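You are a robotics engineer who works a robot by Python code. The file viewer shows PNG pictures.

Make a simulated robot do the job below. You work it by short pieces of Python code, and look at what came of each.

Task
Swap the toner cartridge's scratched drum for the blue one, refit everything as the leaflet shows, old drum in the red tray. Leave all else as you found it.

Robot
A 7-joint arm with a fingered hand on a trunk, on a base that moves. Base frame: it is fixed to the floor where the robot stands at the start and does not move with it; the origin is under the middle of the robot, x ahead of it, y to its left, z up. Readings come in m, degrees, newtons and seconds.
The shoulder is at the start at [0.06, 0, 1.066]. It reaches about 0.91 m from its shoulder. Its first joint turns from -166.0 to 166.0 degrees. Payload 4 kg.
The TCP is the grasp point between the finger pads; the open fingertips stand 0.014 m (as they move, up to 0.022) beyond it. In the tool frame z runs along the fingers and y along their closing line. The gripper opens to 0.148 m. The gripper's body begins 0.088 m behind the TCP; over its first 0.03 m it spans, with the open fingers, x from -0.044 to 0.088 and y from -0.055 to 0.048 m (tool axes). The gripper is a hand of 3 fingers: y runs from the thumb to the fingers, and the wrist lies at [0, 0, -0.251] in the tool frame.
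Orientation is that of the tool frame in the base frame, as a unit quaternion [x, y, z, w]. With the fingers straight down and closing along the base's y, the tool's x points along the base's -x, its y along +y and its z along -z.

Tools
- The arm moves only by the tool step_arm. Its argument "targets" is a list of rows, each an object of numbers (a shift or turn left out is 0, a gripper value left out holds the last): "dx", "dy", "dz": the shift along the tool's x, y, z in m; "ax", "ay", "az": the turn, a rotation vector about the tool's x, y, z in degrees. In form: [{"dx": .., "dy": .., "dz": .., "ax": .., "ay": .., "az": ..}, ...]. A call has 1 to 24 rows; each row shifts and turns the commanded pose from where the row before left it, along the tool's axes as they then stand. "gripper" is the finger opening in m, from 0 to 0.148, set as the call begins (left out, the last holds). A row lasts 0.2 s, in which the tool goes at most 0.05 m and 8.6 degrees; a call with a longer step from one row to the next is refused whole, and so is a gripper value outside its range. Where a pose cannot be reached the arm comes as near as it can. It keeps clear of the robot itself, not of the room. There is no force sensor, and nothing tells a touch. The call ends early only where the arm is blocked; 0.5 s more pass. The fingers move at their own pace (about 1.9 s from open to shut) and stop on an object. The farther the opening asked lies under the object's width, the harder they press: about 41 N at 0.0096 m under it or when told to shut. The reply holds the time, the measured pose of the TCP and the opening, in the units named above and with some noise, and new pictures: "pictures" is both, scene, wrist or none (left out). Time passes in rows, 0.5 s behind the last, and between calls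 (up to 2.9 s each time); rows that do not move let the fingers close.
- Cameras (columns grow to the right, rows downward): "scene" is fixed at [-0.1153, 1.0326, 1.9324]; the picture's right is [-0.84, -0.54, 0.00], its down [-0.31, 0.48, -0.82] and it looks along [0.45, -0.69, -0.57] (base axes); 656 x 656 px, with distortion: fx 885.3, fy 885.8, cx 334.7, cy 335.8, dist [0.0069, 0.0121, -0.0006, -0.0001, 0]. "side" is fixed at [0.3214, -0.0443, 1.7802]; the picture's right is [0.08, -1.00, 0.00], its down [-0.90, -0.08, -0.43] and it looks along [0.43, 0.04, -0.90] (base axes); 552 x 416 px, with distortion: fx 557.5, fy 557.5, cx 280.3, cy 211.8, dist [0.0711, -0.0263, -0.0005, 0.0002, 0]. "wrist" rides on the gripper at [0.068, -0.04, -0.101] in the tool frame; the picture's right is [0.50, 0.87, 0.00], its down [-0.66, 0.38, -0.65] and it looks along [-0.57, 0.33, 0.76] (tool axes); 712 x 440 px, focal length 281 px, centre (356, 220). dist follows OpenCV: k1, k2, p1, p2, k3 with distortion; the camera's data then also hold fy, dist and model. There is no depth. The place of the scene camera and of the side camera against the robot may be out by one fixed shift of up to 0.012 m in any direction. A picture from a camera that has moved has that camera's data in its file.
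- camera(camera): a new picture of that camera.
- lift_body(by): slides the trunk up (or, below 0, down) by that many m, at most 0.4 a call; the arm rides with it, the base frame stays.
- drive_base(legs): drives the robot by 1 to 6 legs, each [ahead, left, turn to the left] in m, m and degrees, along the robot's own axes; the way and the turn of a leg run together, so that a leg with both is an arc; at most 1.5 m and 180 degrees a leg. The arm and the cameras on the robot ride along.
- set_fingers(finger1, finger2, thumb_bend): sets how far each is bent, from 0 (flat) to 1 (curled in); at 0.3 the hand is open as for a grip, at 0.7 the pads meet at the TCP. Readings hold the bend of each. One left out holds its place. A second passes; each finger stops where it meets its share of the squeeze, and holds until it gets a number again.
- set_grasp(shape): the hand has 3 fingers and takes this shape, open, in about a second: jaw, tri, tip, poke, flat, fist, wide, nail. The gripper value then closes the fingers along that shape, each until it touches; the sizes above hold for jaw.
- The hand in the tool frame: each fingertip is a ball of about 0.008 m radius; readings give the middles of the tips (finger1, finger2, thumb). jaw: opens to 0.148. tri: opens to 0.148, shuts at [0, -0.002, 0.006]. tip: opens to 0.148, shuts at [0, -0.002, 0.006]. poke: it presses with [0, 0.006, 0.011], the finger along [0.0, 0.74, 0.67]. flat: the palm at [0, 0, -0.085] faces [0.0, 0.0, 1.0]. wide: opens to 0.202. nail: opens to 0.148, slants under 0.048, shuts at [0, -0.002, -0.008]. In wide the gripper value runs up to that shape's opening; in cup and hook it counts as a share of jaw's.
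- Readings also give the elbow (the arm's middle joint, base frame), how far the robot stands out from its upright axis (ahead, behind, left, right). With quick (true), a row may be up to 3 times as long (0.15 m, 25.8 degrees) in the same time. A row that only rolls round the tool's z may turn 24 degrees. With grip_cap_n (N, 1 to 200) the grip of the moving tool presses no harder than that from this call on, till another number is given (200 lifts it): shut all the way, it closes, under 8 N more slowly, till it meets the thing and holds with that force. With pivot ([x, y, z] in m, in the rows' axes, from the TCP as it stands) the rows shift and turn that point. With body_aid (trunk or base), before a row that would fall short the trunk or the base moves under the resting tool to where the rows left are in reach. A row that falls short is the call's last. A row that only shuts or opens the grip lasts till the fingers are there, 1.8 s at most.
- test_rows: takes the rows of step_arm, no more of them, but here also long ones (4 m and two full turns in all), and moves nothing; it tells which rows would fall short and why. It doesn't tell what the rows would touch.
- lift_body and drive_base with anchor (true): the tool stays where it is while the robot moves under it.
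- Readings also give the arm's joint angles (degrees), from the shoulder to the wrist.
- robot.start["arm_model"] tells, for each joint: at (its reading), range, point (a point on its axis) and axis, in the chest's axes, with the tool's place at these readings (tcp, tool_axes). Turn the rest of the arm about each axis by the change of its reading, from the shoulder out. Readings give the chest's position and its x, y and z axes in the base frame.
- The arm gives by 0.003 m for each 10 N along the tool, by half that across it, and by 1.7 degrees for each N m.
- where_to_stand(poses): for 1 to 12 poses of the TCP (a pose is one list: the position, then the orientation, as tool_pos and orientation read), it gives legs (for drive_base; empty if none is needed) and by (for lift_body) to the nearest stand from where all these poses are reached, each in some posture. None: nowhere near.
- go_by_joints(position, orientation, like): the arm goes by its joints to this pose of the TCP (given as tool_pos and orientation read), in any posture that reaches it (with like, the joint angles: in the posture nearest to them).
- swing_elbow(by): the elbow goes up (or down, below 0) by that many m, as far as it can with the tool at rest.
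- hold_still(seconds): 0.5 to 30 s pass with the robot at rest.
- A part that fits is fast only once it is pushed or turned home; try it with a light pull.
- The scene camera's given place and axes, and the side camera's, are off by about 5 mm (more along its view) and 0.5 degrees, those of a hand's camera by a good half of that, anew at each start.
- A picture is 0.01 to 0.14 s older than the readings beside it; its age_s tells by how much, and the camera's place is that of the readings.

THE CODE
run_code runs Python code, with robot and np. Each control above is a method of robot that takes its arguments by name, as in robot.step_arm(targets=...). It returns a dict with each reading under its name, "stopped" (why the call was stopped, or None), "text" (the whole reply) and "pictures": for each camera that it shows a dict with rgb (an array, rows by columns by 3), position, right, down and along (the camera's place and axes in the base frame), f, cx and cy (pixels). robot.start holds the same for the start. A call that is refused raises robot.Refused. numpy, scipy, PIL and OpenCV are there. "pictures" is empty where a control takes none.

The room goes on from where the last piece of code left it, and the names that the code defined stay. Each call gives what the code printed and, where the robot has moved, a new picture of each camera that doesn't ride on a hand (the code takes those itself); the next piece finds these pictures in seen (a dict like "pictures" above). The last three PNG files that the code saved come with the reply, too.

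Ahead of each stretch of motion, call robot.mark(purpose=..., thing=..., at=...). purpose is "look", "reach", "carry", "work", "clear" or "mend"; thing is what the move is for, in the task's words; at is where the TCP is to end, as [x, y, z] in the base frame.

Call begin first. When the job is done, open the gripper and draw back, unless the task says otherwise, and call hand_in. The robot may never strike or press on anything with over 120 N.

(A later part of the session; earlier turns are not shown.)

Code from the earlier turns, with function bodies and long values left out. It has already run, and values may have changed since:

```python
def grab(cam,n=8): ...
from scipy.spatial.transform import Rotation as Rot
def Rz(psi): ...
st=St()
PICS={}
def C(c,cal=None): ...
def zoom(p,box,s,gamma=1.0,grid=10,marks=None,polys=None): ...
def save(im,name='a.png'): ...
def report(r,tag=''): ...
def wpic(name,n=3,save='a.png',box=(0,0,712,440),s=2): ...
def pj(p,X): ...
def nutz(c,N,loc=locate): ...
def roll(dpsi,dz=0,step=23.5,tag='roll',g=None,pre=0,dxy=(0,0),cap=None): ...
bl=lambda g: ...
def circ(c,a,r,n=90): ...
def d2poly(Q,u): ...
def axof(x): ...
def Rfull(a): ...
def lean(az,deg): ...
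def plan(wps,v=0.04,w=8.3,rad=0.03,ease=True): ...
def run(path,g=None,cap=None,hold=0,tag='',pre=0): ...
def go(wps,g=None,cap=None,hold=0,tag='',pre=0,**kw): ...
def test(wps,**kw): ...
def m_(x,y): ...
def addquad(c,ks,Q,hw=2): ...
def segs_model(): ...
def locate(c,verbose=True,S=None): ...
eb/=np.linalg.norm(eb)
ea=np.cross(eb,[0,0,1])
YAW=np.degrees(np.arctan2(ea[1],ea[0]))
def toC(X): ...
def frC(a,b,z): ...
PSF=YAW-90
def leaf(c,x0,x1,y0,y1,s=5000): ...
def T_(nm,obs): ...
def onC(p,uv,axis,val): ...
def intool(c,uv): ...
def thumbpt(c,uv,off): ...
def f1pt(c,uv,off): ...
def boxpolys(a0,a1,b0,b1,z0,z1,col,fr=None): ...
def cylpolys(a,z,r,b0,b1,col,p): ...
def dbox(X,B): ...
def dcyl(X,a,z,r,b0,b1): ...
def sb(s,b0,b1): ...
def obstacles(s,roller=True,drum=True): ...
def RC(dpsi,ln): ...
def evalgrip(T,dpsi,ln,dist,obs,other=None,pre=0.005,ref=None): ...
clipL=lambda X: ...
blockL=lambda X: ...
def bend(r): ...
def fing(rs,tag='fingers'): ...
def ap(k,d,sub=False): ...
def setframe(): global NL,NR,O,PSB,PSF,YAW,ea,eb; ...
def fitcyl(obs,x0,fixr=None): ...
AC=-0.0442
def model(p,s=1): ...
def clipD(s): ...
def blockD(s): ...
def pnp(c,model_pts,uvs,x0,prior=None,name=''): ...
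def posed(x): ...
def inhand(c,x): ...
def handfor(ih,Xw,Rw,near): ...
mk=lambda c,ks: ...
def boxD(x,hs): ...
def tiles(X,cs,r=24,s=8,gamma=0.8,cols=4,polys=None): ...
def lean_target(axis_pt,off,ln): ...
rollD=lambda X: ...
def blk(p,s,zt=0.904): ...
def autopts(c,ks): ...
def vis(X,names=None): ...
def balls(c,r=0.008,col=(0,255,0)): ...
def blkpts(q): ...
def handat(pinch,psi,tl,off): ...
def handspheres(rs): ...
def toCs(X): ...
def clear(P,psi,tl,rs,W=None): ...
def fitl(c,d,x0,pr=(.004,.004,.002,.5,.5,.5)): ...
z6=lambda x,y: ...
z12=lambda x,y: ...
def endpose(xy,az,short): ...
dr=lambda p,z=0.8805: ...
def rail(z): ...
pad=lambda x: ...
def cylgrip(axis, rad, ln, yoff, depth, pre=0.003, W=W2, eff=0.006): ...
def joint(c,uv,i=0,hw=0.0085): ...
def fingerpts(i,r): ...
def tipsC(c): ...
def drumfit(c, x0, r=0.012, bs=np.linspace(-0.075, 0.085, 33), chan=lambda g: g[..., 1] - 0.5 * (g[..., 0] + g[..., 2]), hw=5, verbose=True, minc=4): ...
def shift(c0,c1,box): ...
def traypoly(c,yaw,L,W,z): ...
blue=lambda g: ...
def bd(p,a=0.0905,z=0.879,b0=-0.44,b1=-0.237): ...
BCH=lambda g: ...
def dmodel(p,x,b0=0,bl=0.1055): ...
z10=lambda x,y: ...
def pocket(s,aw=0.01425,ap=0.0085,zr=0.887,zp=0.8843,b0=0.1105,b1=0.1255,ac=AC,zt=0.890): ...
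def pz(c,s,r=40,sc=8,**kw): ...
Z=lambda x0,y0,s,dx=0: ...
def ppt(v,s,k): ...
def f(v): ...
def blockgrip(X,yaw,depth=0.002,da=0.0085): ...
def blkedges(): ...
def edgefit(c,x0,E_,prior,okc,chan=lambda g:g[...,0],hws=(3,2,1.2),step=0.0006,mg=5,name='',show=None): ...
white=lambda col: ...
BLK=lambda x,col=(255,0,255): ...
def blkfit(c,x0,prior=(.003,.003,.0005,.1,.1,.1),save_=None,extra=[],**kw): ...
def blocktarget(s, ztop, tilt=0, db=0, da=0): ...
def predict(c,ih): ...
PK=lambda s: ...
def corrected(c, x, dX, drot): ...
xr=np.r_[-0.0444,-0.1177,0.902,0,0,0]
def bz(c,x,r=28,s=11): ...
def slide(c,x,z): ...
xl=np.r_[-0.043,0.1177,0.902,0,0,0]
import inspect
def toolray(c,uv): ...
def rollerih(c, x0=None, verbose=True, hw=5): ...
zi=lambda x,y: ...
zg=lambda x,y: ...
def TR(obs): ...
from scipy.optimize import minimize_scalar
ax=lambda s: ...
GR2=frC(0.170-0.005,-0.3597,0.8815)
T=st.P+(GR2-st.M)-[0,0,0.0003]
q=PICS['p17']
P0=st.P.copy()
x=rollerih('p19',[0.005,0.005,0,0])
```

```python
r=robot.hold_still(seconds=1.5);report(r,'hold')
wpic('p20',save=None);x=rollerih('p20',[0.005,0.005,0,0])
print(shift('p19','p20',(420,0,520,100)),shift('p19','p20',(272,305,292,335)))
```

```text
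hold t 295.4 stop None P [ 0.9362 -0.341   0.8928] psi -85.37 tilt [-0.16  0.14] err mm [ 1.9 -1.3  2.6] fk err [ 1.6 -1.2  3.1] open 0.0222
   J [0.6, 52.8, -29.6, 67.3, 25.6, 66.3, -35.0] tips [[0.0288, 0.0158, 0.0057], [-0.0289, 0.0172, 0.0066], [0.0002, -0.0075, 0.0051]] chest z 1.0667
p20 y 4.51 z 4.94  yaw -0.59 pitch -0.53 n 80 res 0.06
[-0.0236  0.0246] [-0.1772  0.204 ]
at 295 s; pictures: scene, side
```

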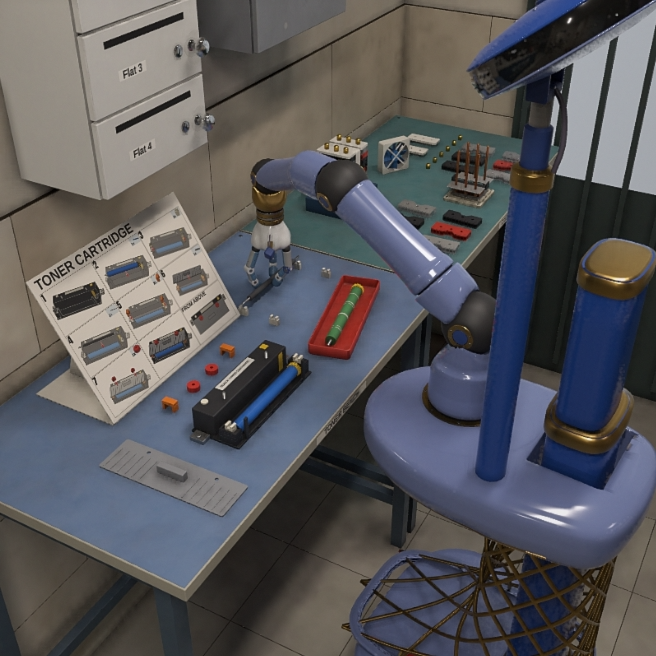

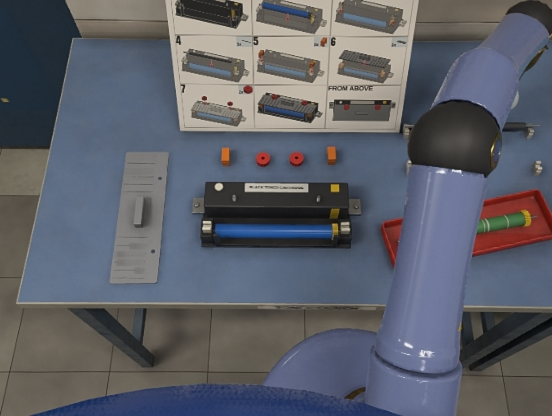

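```python
def rollframe(c,x,uv_end):
    o,d=toolray(c,uv_end);ax=lambda s:np.array([s,x[0]+x[2]*s,x[1]+x[3]*s])
    s=minimize_scalar(lambda s:np.linalg.norm(np.cross(ax(s)-o,d)),bounds=(-.14,-.1),method='bounded').x
    t=np.array([1,x[2],x[3]]);t/=np.linalg.norm(t);up=np.array([0,0,-1.]);up-=t*(up@t);up/=np.linalg.norm(up)
    return ax(s+0.1235)-[0,0,0.0007],np.c_[np.cross(t,up),t,up],s
c0,Rr,s=rollframe('p20',x,(156+374/3-.5,60+797/3-.5));print(c0,s)
ihR=(c0,Rr)
Rw=Rz(YAW)@Rot.from_rotvec([0,-4,0],degrees=True).as_matrix()
Pq,psq,tlq=handfor(ihR,frC(AC,0,0.9125),Rw,PSF);print(toC(Pq),psq,tlq,lean(180+YAW,4))
e=np.array([0.0007,-0.001,0.0033])
wps=[(frC(0.135,-0.345,0.935),st.psi),(frC(-0.02,-0.16,0.958),psq,None,tlq*0.7),(Pq-e+[0,0,0.032],psq,None,tlq),(Pq-e,psq,0.012,tlq)]
pth=plan(wps,v=0.035,rad=0.05);print(np.round([toC(a[:3]) for a in pth],3))
```

```text
[-0.0039  0.0046  0.0043] -0.1273739482071116
[-0.049   0.004   0.9164] -86.06420088159517 [-0.2089 -4.0291] [ 0.3172 -3.9874]
[[ 0.154 -0.355  0.904]
 [ 0.136 -0.343  0.929]
 [ 0.114 -0.32   0.938]
 [ 0.093 -0.294  0.941]
 [ 0.071 -0.269  0.944]
 [ 0.05  -0.243  0.948]
 [ 0.028 -0.218  0.951]
 [ 0.007 -0.192  0.954]
 [-0.011 -0.164  0.956]
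 [-0.024 -0.133  0.955]
 [-0.031 -0.1    0.953]
 [-0.037 -0.067  0.951]
 [-0.043 -0.034  0.948]
 [-0.048 -0.002  0.945]
 [-0.05   0.005  0.93 ]
 [-0.05   0.005  0.919]
 [-0.05   0.005  0.913]]
at 295 s; pictures: none, as the robot has not moved
```

```python
def rollpolys(c,x,xc=0,col=(255,255,0)):
    q=PICS[c];t=np.array([1,x[2],x[3]]);t/=np.linalg.norm(t);W=lambda s:q['P']+q['R']@np.array([s,x[0]+x[2]*s,x[1]+x[3]*s])
    return [(circ(W(xc+s),q['R']@t,r,40),col) for s,r in ((0.096,0.006),(-0.096,0.006),(-0.1235,0.0023))]
ims=[]
for c in ('p18','p20'):
    xx=rollerih(c,[0.005,0.005,0,0]);pl=rollpolys(c,xx)
    ims.append(np.hstack([zoom(C(c),(490,0,570,45),9,0.7,10,polys=pl),zoom(C(c),(260,290,340,335),9,0.7,10,polys=pl)]))
save(np.vstack(ims))
```

```text
p18 y 5.50 z 4.95  yaw -0.05 pitch 0.22 n 80 res 0.03
p20 y 4.51 z 4.94  yaw -0.59 pitch -0.53 n 80 res 0.06
at 295 s; pictures: a.png
```

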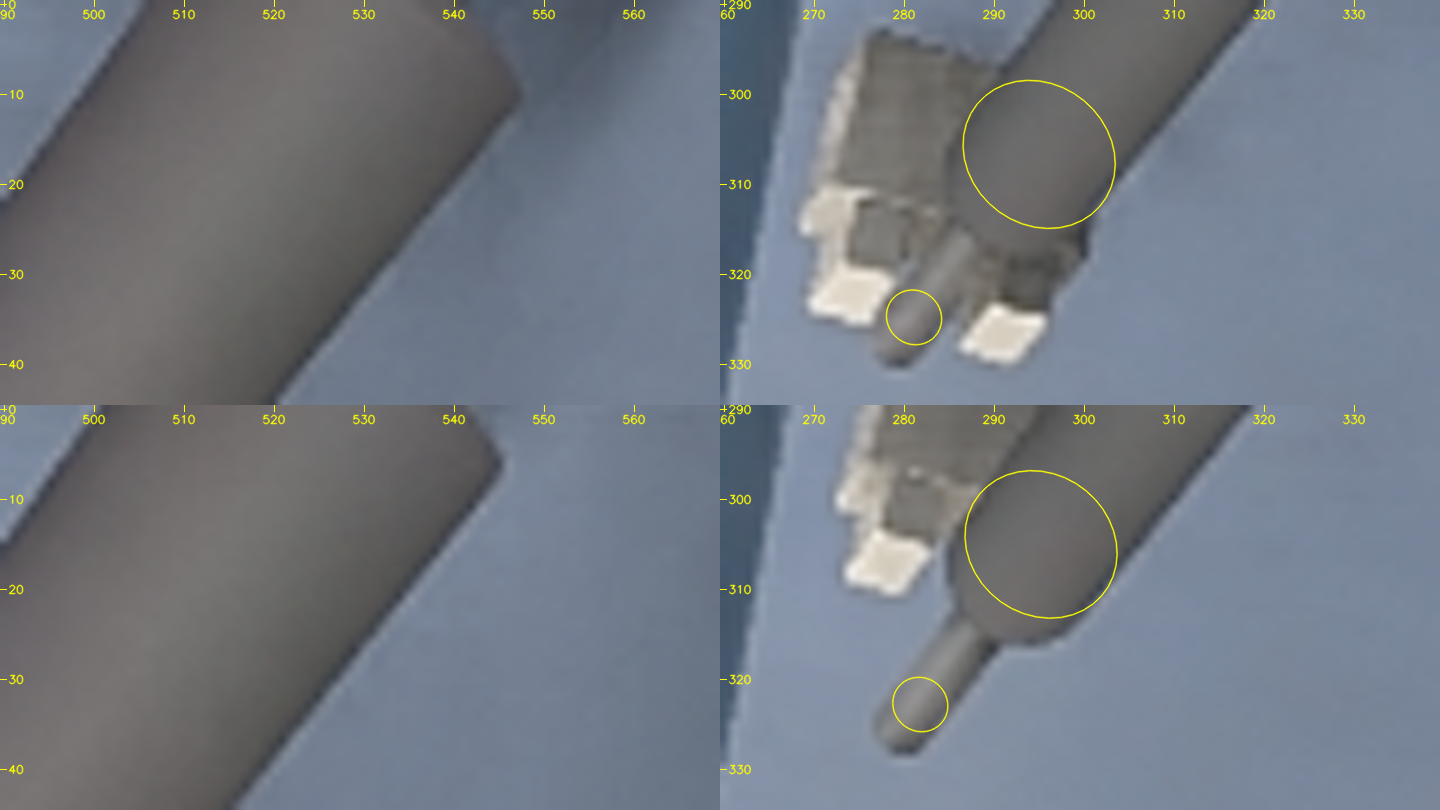

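```python
def endx(c,x,uv,s0,r=0.006):
    q=PICS[c];p=C(c);t=np.array([1,x[2],x[3]]);t/=np.linalg.norm(t)
    best=[]
    for s in np.arange(s0-0.012,s0+0.012,0.0001):
        U=pj(p,circ(q['P']+q['R']@np.array([s,x[0]+x[2]*s,x[1]+x[3]*s]),q['R']@t,r,180));best.append((np.linalg.norm(U-uv,axis=1).min(),s))
    return min(best)
for c,uv in (('p18',(547.3,10.5)),('p20',(545.3,5.8))):
    xx=rollerih(c,[0.005,0.005,0,0]);print(endx(c,xx,uv,0.09))
ims=[]
for c in ('p18','p20'):
    xx=rollerih(c,[0.005,0.005,0,0],verbose=False);pl=rollpolys(c,xx,-0.0035)
    ims.append(np.hstack([zoom(C(c),(490,0,570,45),9,0.7,10,polys=pl),zoom(C(c),(260,290,340,335),9,0.7,10,polys=pl)]))
save(np.vstack(ims))
d=grab('side',8);save(zoom(d,(390,105,550,185),7,0.7,10),'c.png')
```

```text
p18 y 5.50 z 4.95  yaw -0.05 pitch 0.22 n 80 res 0.03
(np.float64(0.06676002325911422), np.float64(0.09250000000000042))
p20 y 4.51 z 4.94  yaw -0.59 pitch -0.53 n 80 res 0.06
(np.float64(0.09352487709449428), np.float64(0.09280000000000042))
at 295 s; pictures: a.png, c.png
```

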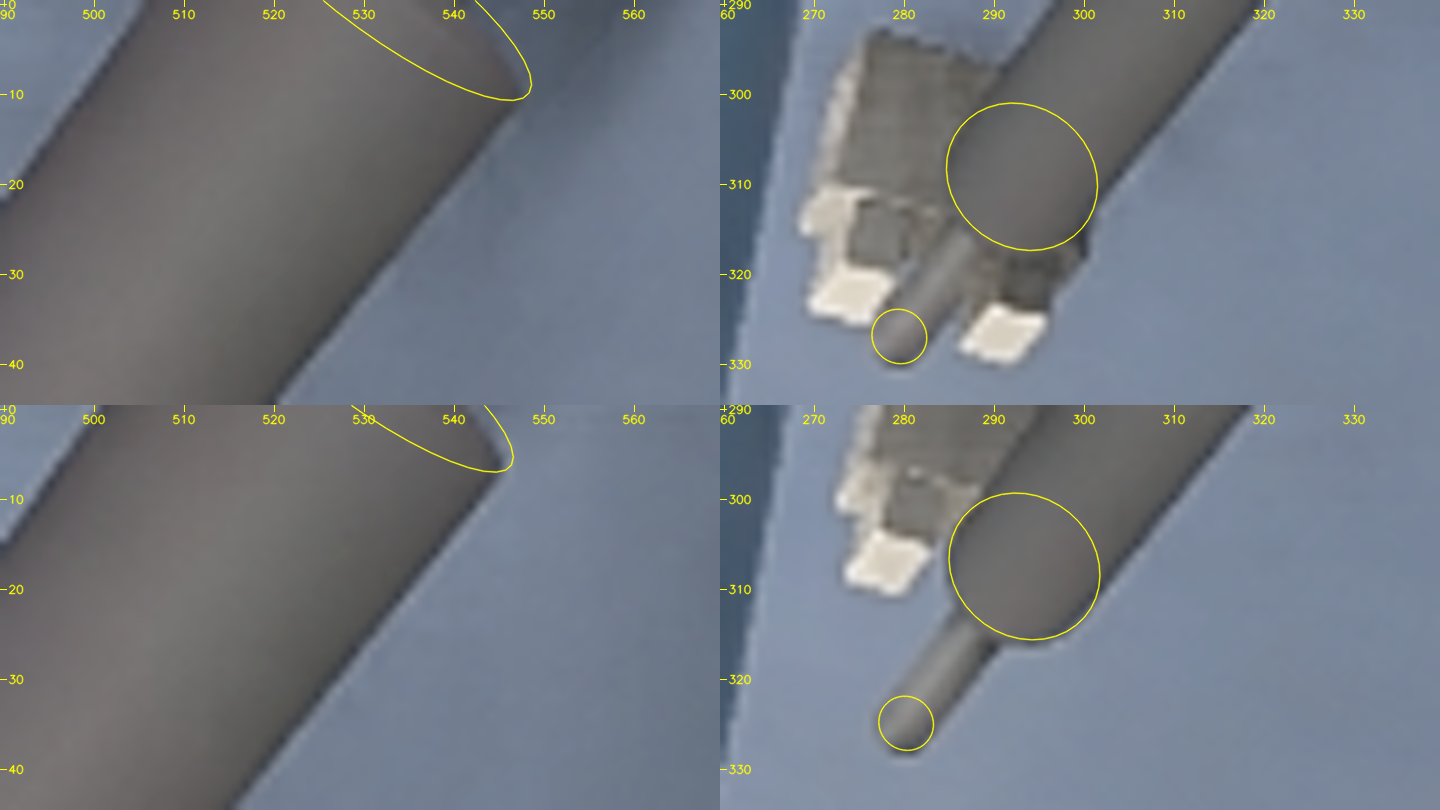

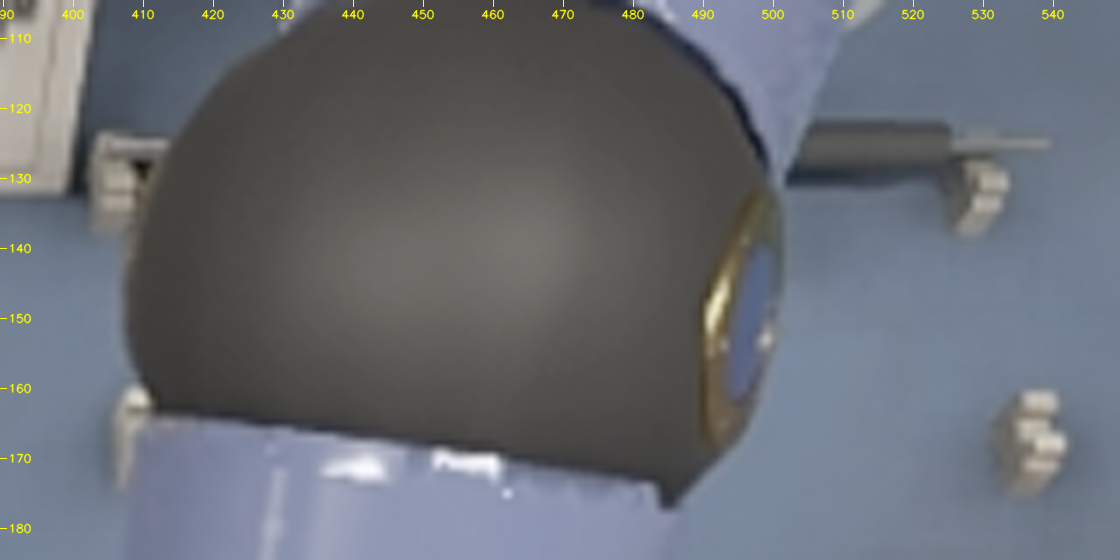

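```python
wps=[(frC(0.135,-0.345,0.935),st.psi),(frC(-0.03,-0.17,0.958),psq,None,tlq*0.7),(Pq-e+[0,0,0.036],psq,None,tlq),(Pq-e,psq,0.012,tlq)]
robot.mark(purpose='carry',thing='black roller',at=list(map(float,Pq)))
go(wps,v=0.035,rad=0.05)
wpic('q0');locate('q0');x=rollerih('q0',[0.0045,0.005,-0.01,-0.009],hw=3);q=PICS['q0']
print([toC(q['P']+q['R']@np.array([s,x[0]+x[2]*s,x[1]+x[3]*s])) for s in (-0.1214,-0.0037,0.114)])
d=grab('side',8);save(zoom(d,(190,180,370,260),8,0.7,10),'c.png')
s=grab('scene',8);save(zoom(s,(200,330,330,450),9,0.7,10),'b.png')
```

```text
(17 rows) t 299.0 stop None P [0.6947 0.004  0.9171] psi -85.94 tilt [ 3.9  -0.47] err mm [ 1.1 -2.2  4. ] fk err [ 0.8 -0.5  5. ] open 0.0214
   J [-52.6, 14.4, -23.4, 125.1, 5.4, 38.5, 21.9] tips [[0.0282, 0.0164, 0.0057], [-0.0273, 0.0164, 0.0063], [0.0002, -0.0075, 0.0051]] chest z 1.0662
  located q0 [0.6947 0.0048 0.9171] [-0.   0.8  0. ] n 89 med res 0.18 cmd err [ 1.  -1.4  4. ]
q0 y 4.03 z 3.15  yaw -0.89 pitch -1.37 n 74 res 0.12
[array([-0.0434, -0.118 ,  0.9131]), array([-0.0444, -0.0003,  0.9142]), array([-0.0454,  0.1175,  0.9153])]
at 299 s; pictures: scene, side, a.png, c.png, b.png
```

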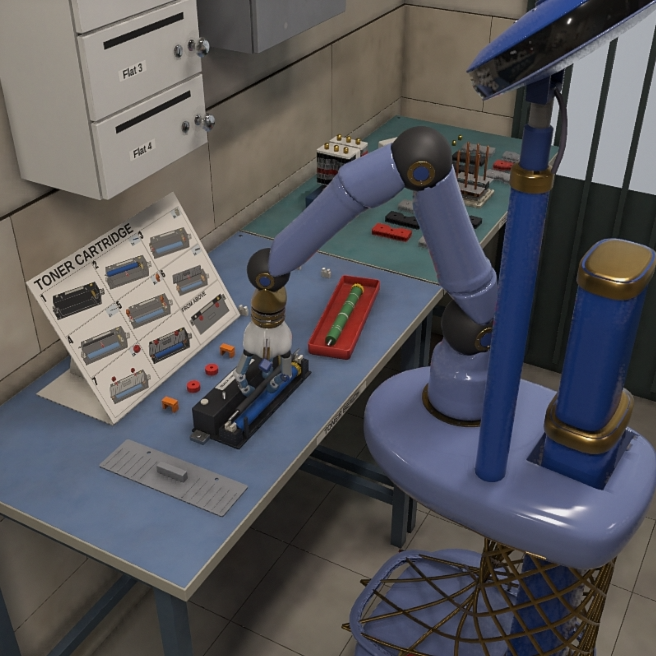

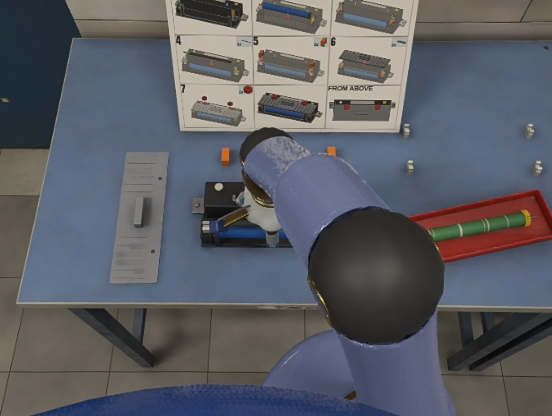

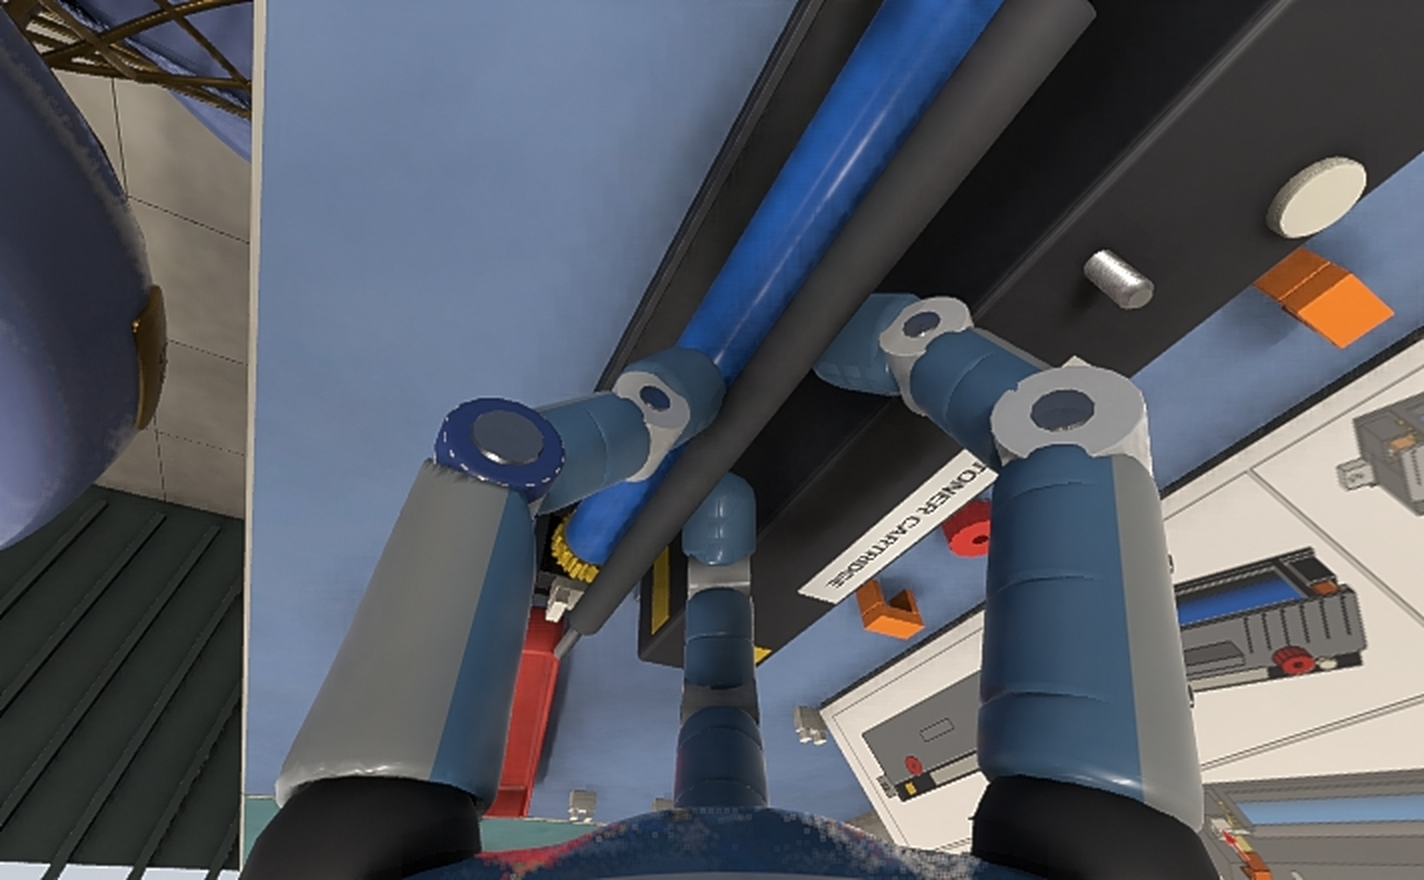

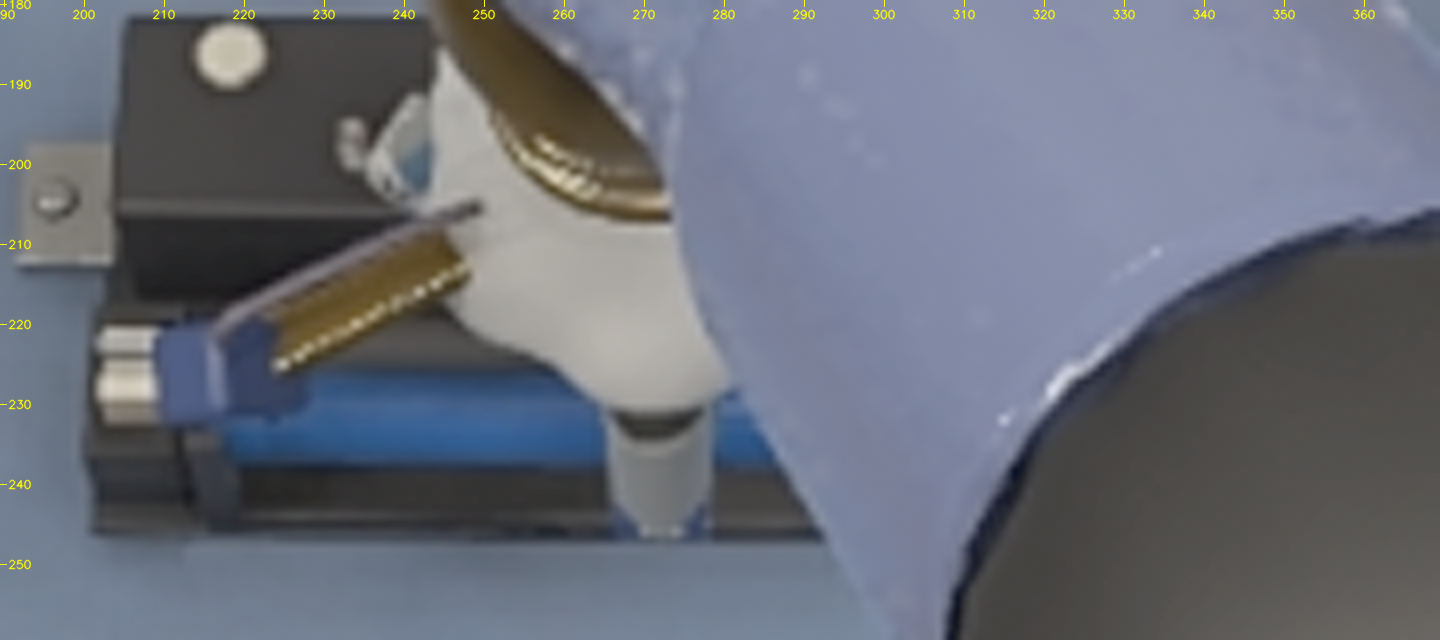

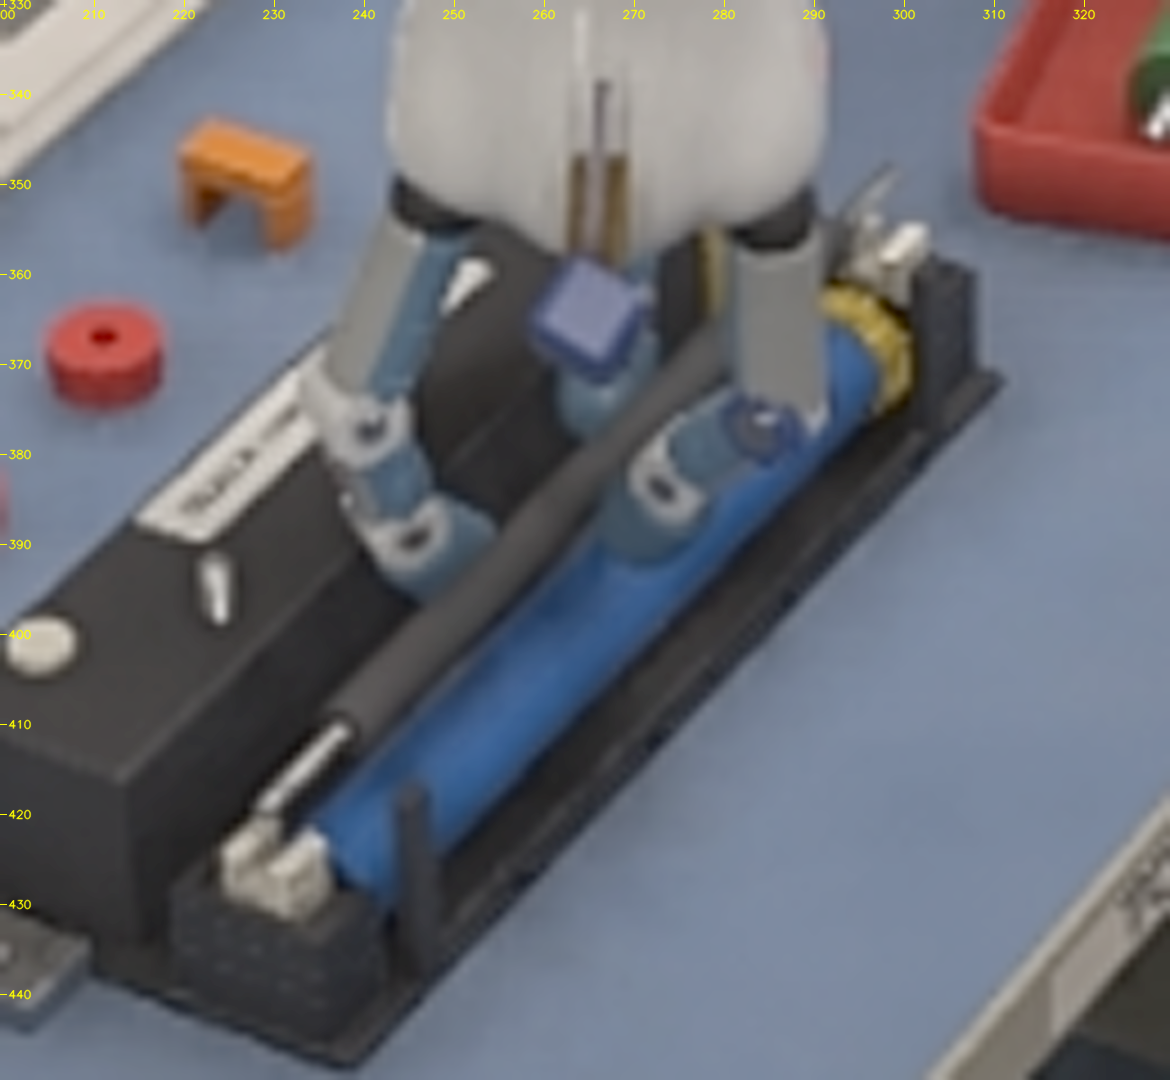

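```python
xd=drumfit('q0',[AC,0.880,0,0],bs=np.r_[np.linspace(0.03,0.085,14),np.linspace(-0.085,-0.06,5)])
x20=rollerih('p20',[0.005,0.005,0,0],verbose=False)
ims=[]
for c in ('p20','q0'):
    pl=rollpolys(c,x20,-0.0037)
    ims.append(np.hstack([zoom(C(c),(470,0,560,50),8,0.6,10,polys=pl),zoom(C(c),(255,285,345,335),8,0.6,10,polys=pl)]))
save(np.vstack(ims))
print(xr,xl)
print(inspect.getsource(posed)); print(BLK[:2] if hasattr(BLK,'__len__') else BLK)
```

```text
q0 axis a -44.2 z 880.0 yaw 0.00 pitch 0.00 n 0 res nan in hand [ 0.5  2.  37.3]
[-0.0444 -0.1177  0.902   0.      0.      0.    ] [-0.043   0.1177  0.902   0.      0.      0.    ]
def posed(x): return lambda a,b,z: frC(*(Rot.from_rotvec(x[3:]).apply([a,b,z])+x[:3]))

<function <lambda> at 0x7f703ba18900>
at 299 s; pictures: a.png
```

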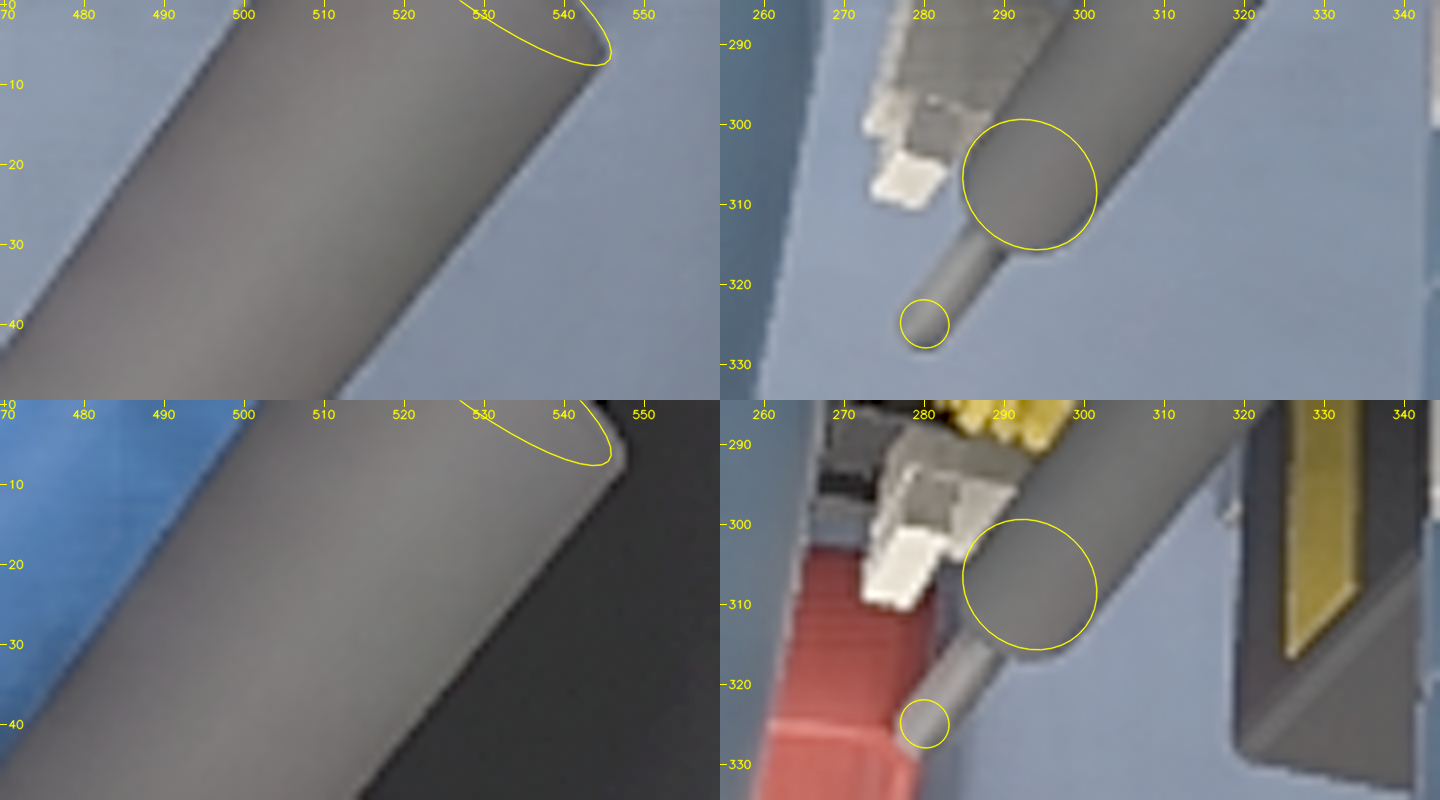

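```python
xw=np.array([-0.04415,-0.0003,0.9140,0,0,0])
Pn,psn,tln=corrected('q0',xw,(0.00035,0.0003,-0.0075),(-0.3,0,-0.55))
go([(Pn,psn,0.005,tln)])
wpic('q1');locate('q1');x=rollerih('q1',[0.0045,0.004,-0.01,-0.015],hw=3);q=PICS['q1']
print([toC(q['P']+q['R']@np.array([s,x[0]+x[2]*s,x[1]+x[3]*s])) for s in (-0.1214,-0.0037,0.114)])
s=grab('scene',10);PICS['S18']=s
save(np.hstack([zoom(s,(212,400,252,440),18,0.7,10),zoom(s,(280,338,320,378),18,0.7,10)]),'b.png')
d=grab('side',8);PICS['D18']=d
save(np.hstack([zoom(d,(195,205,235,245),16,0.7,10),zoom(C('q1'),(260,290,310,330),16,0.7,10)]),'c.png')
```

```text
(2 rows) t 299.8 stop None P [0.6952 0.0058 0.909 ] psi -86.37 tilt [ 3.94 -0.5 ] err mm [ 1.1 -0.8  3.4] fk err [ 1.7 -0.9  3.8] open 0.0214
   J [-54.9, 16.0, -26.2, 125.4, 7.7, 37.1, 20.4] tips [[0.0282, 0.0164, 0.0057], [-0.0273, 0.0164, 0.0063], [0.0002, -0.0075, 0.0051]] chest z 1.0666
  located q1 [0.6945 0.0057 0.9091] [-0.6 -0.1  0.1] n 79 med res 0.15 cmd err [ 0.5 -0.9  3.5]
q1 y 3.77 z 2.59  yaw -0.63 pitch -0.77 n 75 res 0.11
[array([-0.0454, -0.117 ,  0.9064]), array([-0.0449,  0.0007,  0.9068]), array([-0.0444,  0.1184,  0.9072])]
at 300 s; pictures: scene, side, a.png, b.png, c.png
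```

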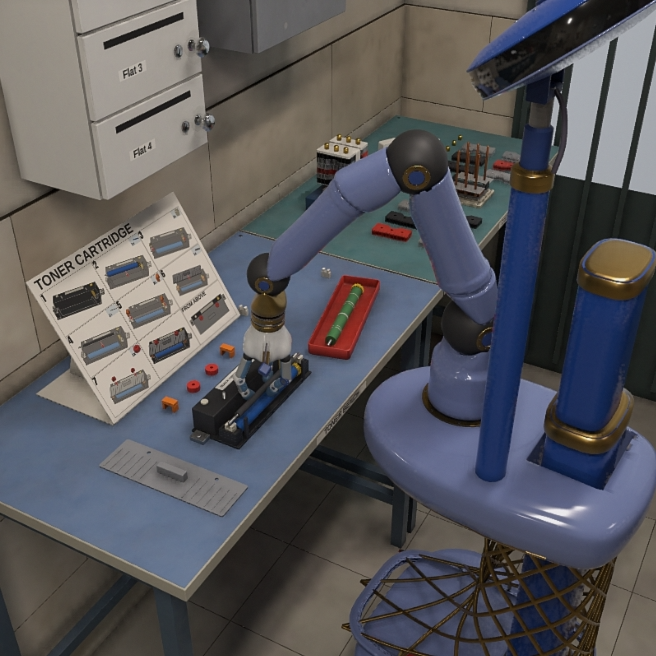

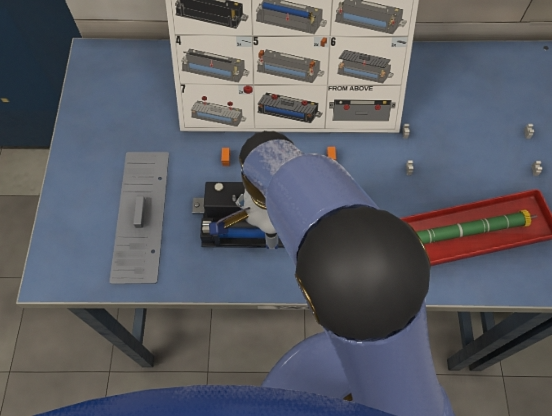

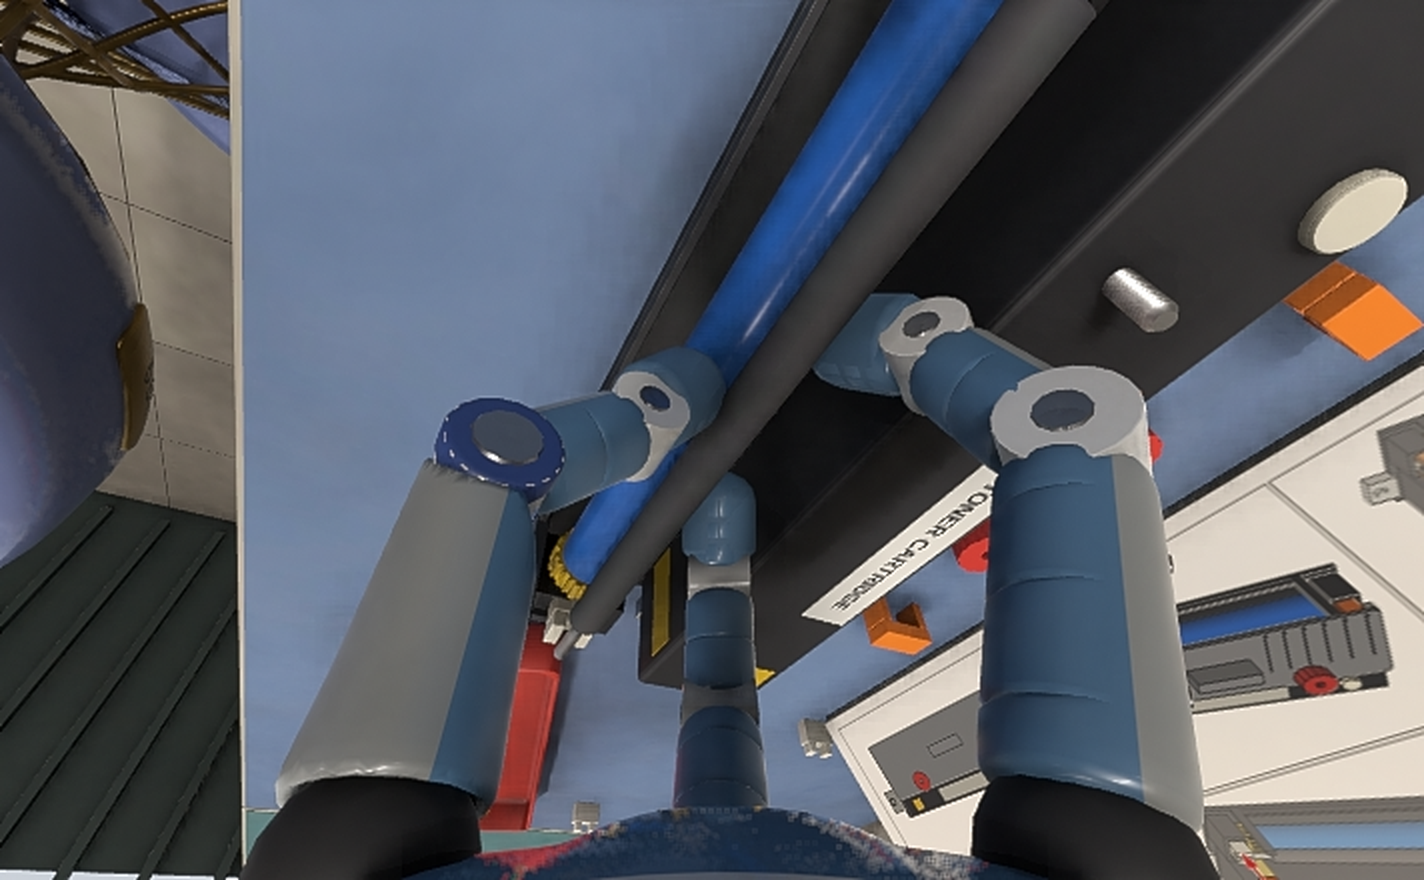

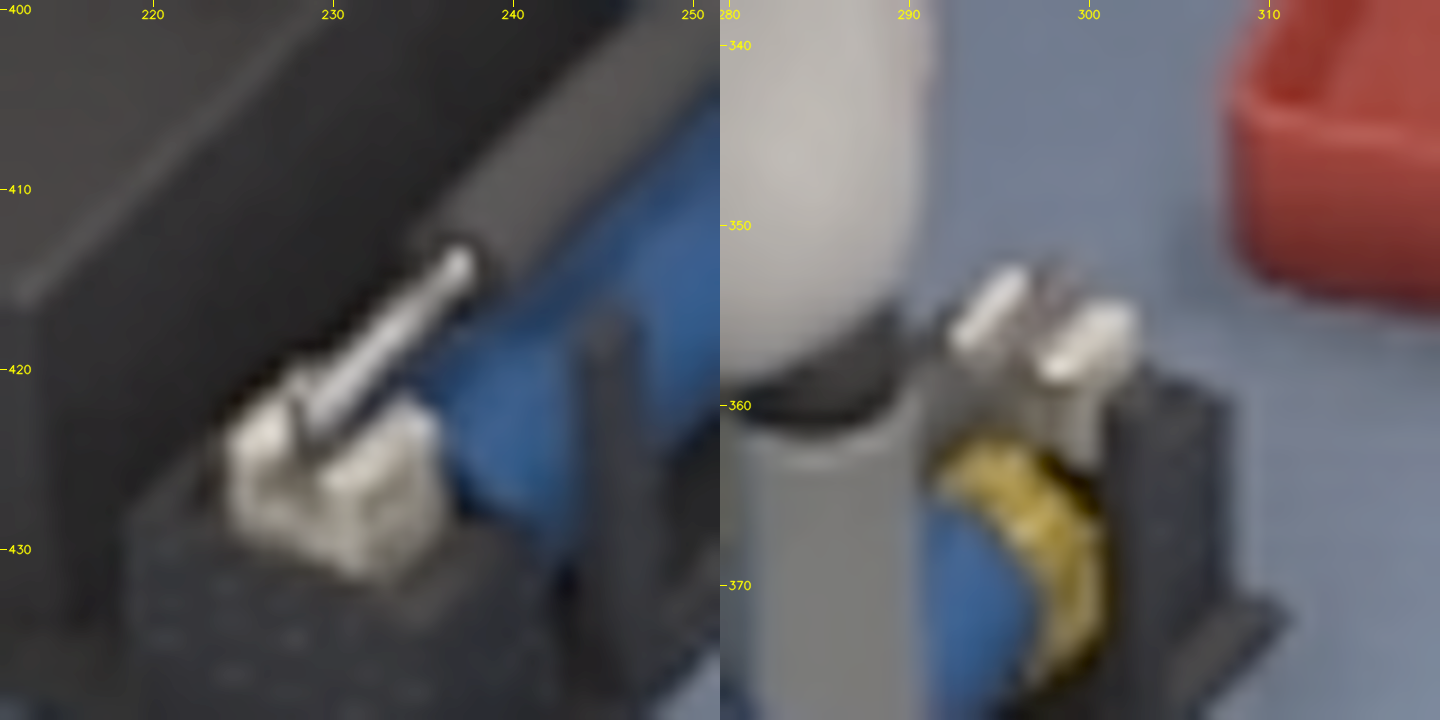

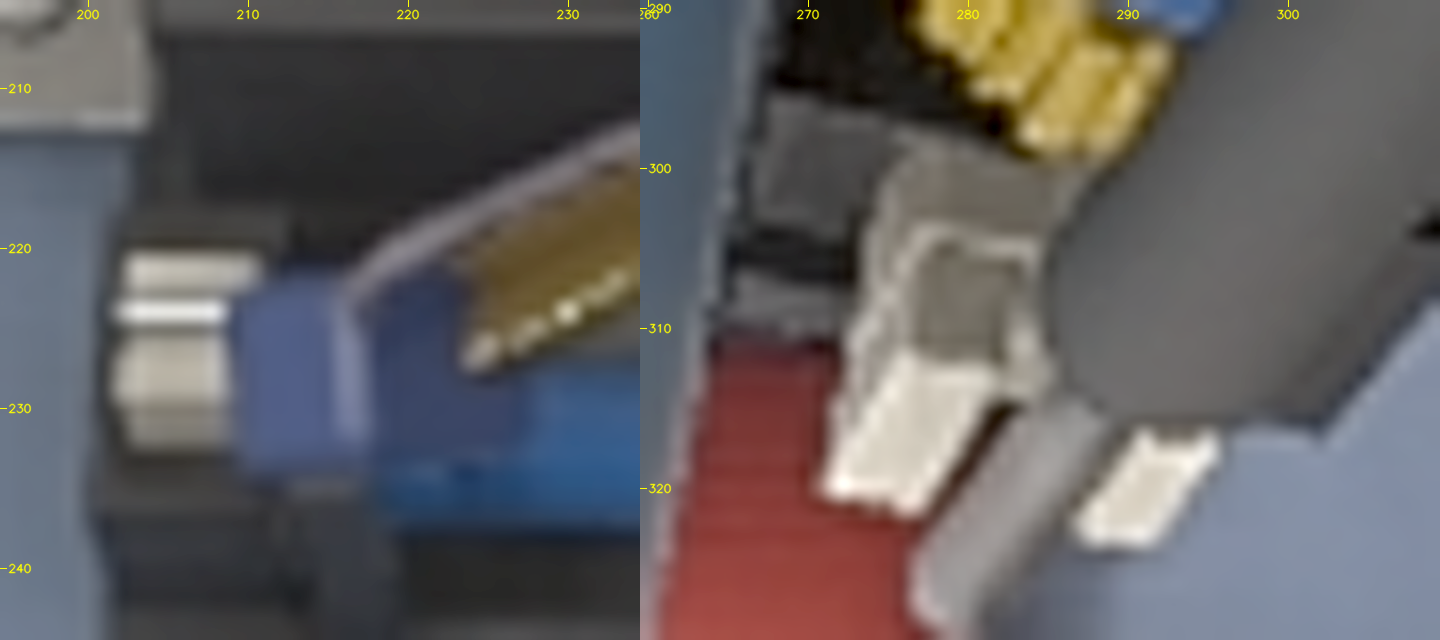

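```python
Pn=st.P+ea*0.0009-eb*0.0005
run([np.r_[Pn+[0,0,-0.002],st.psi,st.tl],np.r_[Pn+[0,0,-0.0048],st.psi,st.tl],np.r_[Pn+[0,0,-0.007],st.psi,st.tl]])
wpic('q2');locate('q2');x=rollerih('q2',[0.004,0.003,-0.01,-0.015],hw=3);q=PICS['q2']
print([toC(q['P']+q['R']@np.array([s,x[0]+x[2]*s,x[1]+x[3]*s])) for s in (-0.1214,-0.0037,0.114)]);print(tipsC('q2'))
s=grab('scene',10);PICS['S19']=s
save(np.hstack([zoom(s,(212,400,252,440),18,0.7,10),zoom(s,(280,338,320,378),18,0.7,10)]),'b.png')
d=grab('side',8);PICS['D19']=d
save(np.hstack([zoom(d,(195,205,235,245),16,0.7,10),zoom(C('q2'),(260,300,310,340),16,0.7,10)]),'c.png')
```

```text
(3 rows) t 300.7 stop None P [0.6961 0.0049 0.9024] psi -86.29 tilt [ 4.06 -0.53] err mm [ 1.1 -1.2  3.8] fk err [ 0.9 -0.8  4.1] open 0.0214
   J [-54.3, 16.9, -25.7, 125.7, 8.4, 36.0, 19.6] tips [[0.0282, 0.0164, 0.0057], [-0.0273, 0.0164, 0.0063], [0.0002, -0.0075, 0.0051]] chest z 1.0666
  located q2 [0.6958 0.0047 0.9026] [-0.3 -0.2  0.2] n 80 med res 0.15 cmd err [ 0.9 -1.4  4. ]
q2 y 4.05 z 3.19  yaw -0.74 pitch -1.01 n 79 res 0.09
[array([-0.0434, -0.1181,  0.8985]), array([-0.0433, -0.0004,  0.8996]), array([-0.0433,  0.1173,  0.9007])]
[[-0.0304  0.0313  0.8978]
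 [-0.0312 -0.0242  0.8976]
 [-0.0547  0.0036  0.8969]]
at 301 s; pictures: scene, side, a.png, b.png, c.png
```

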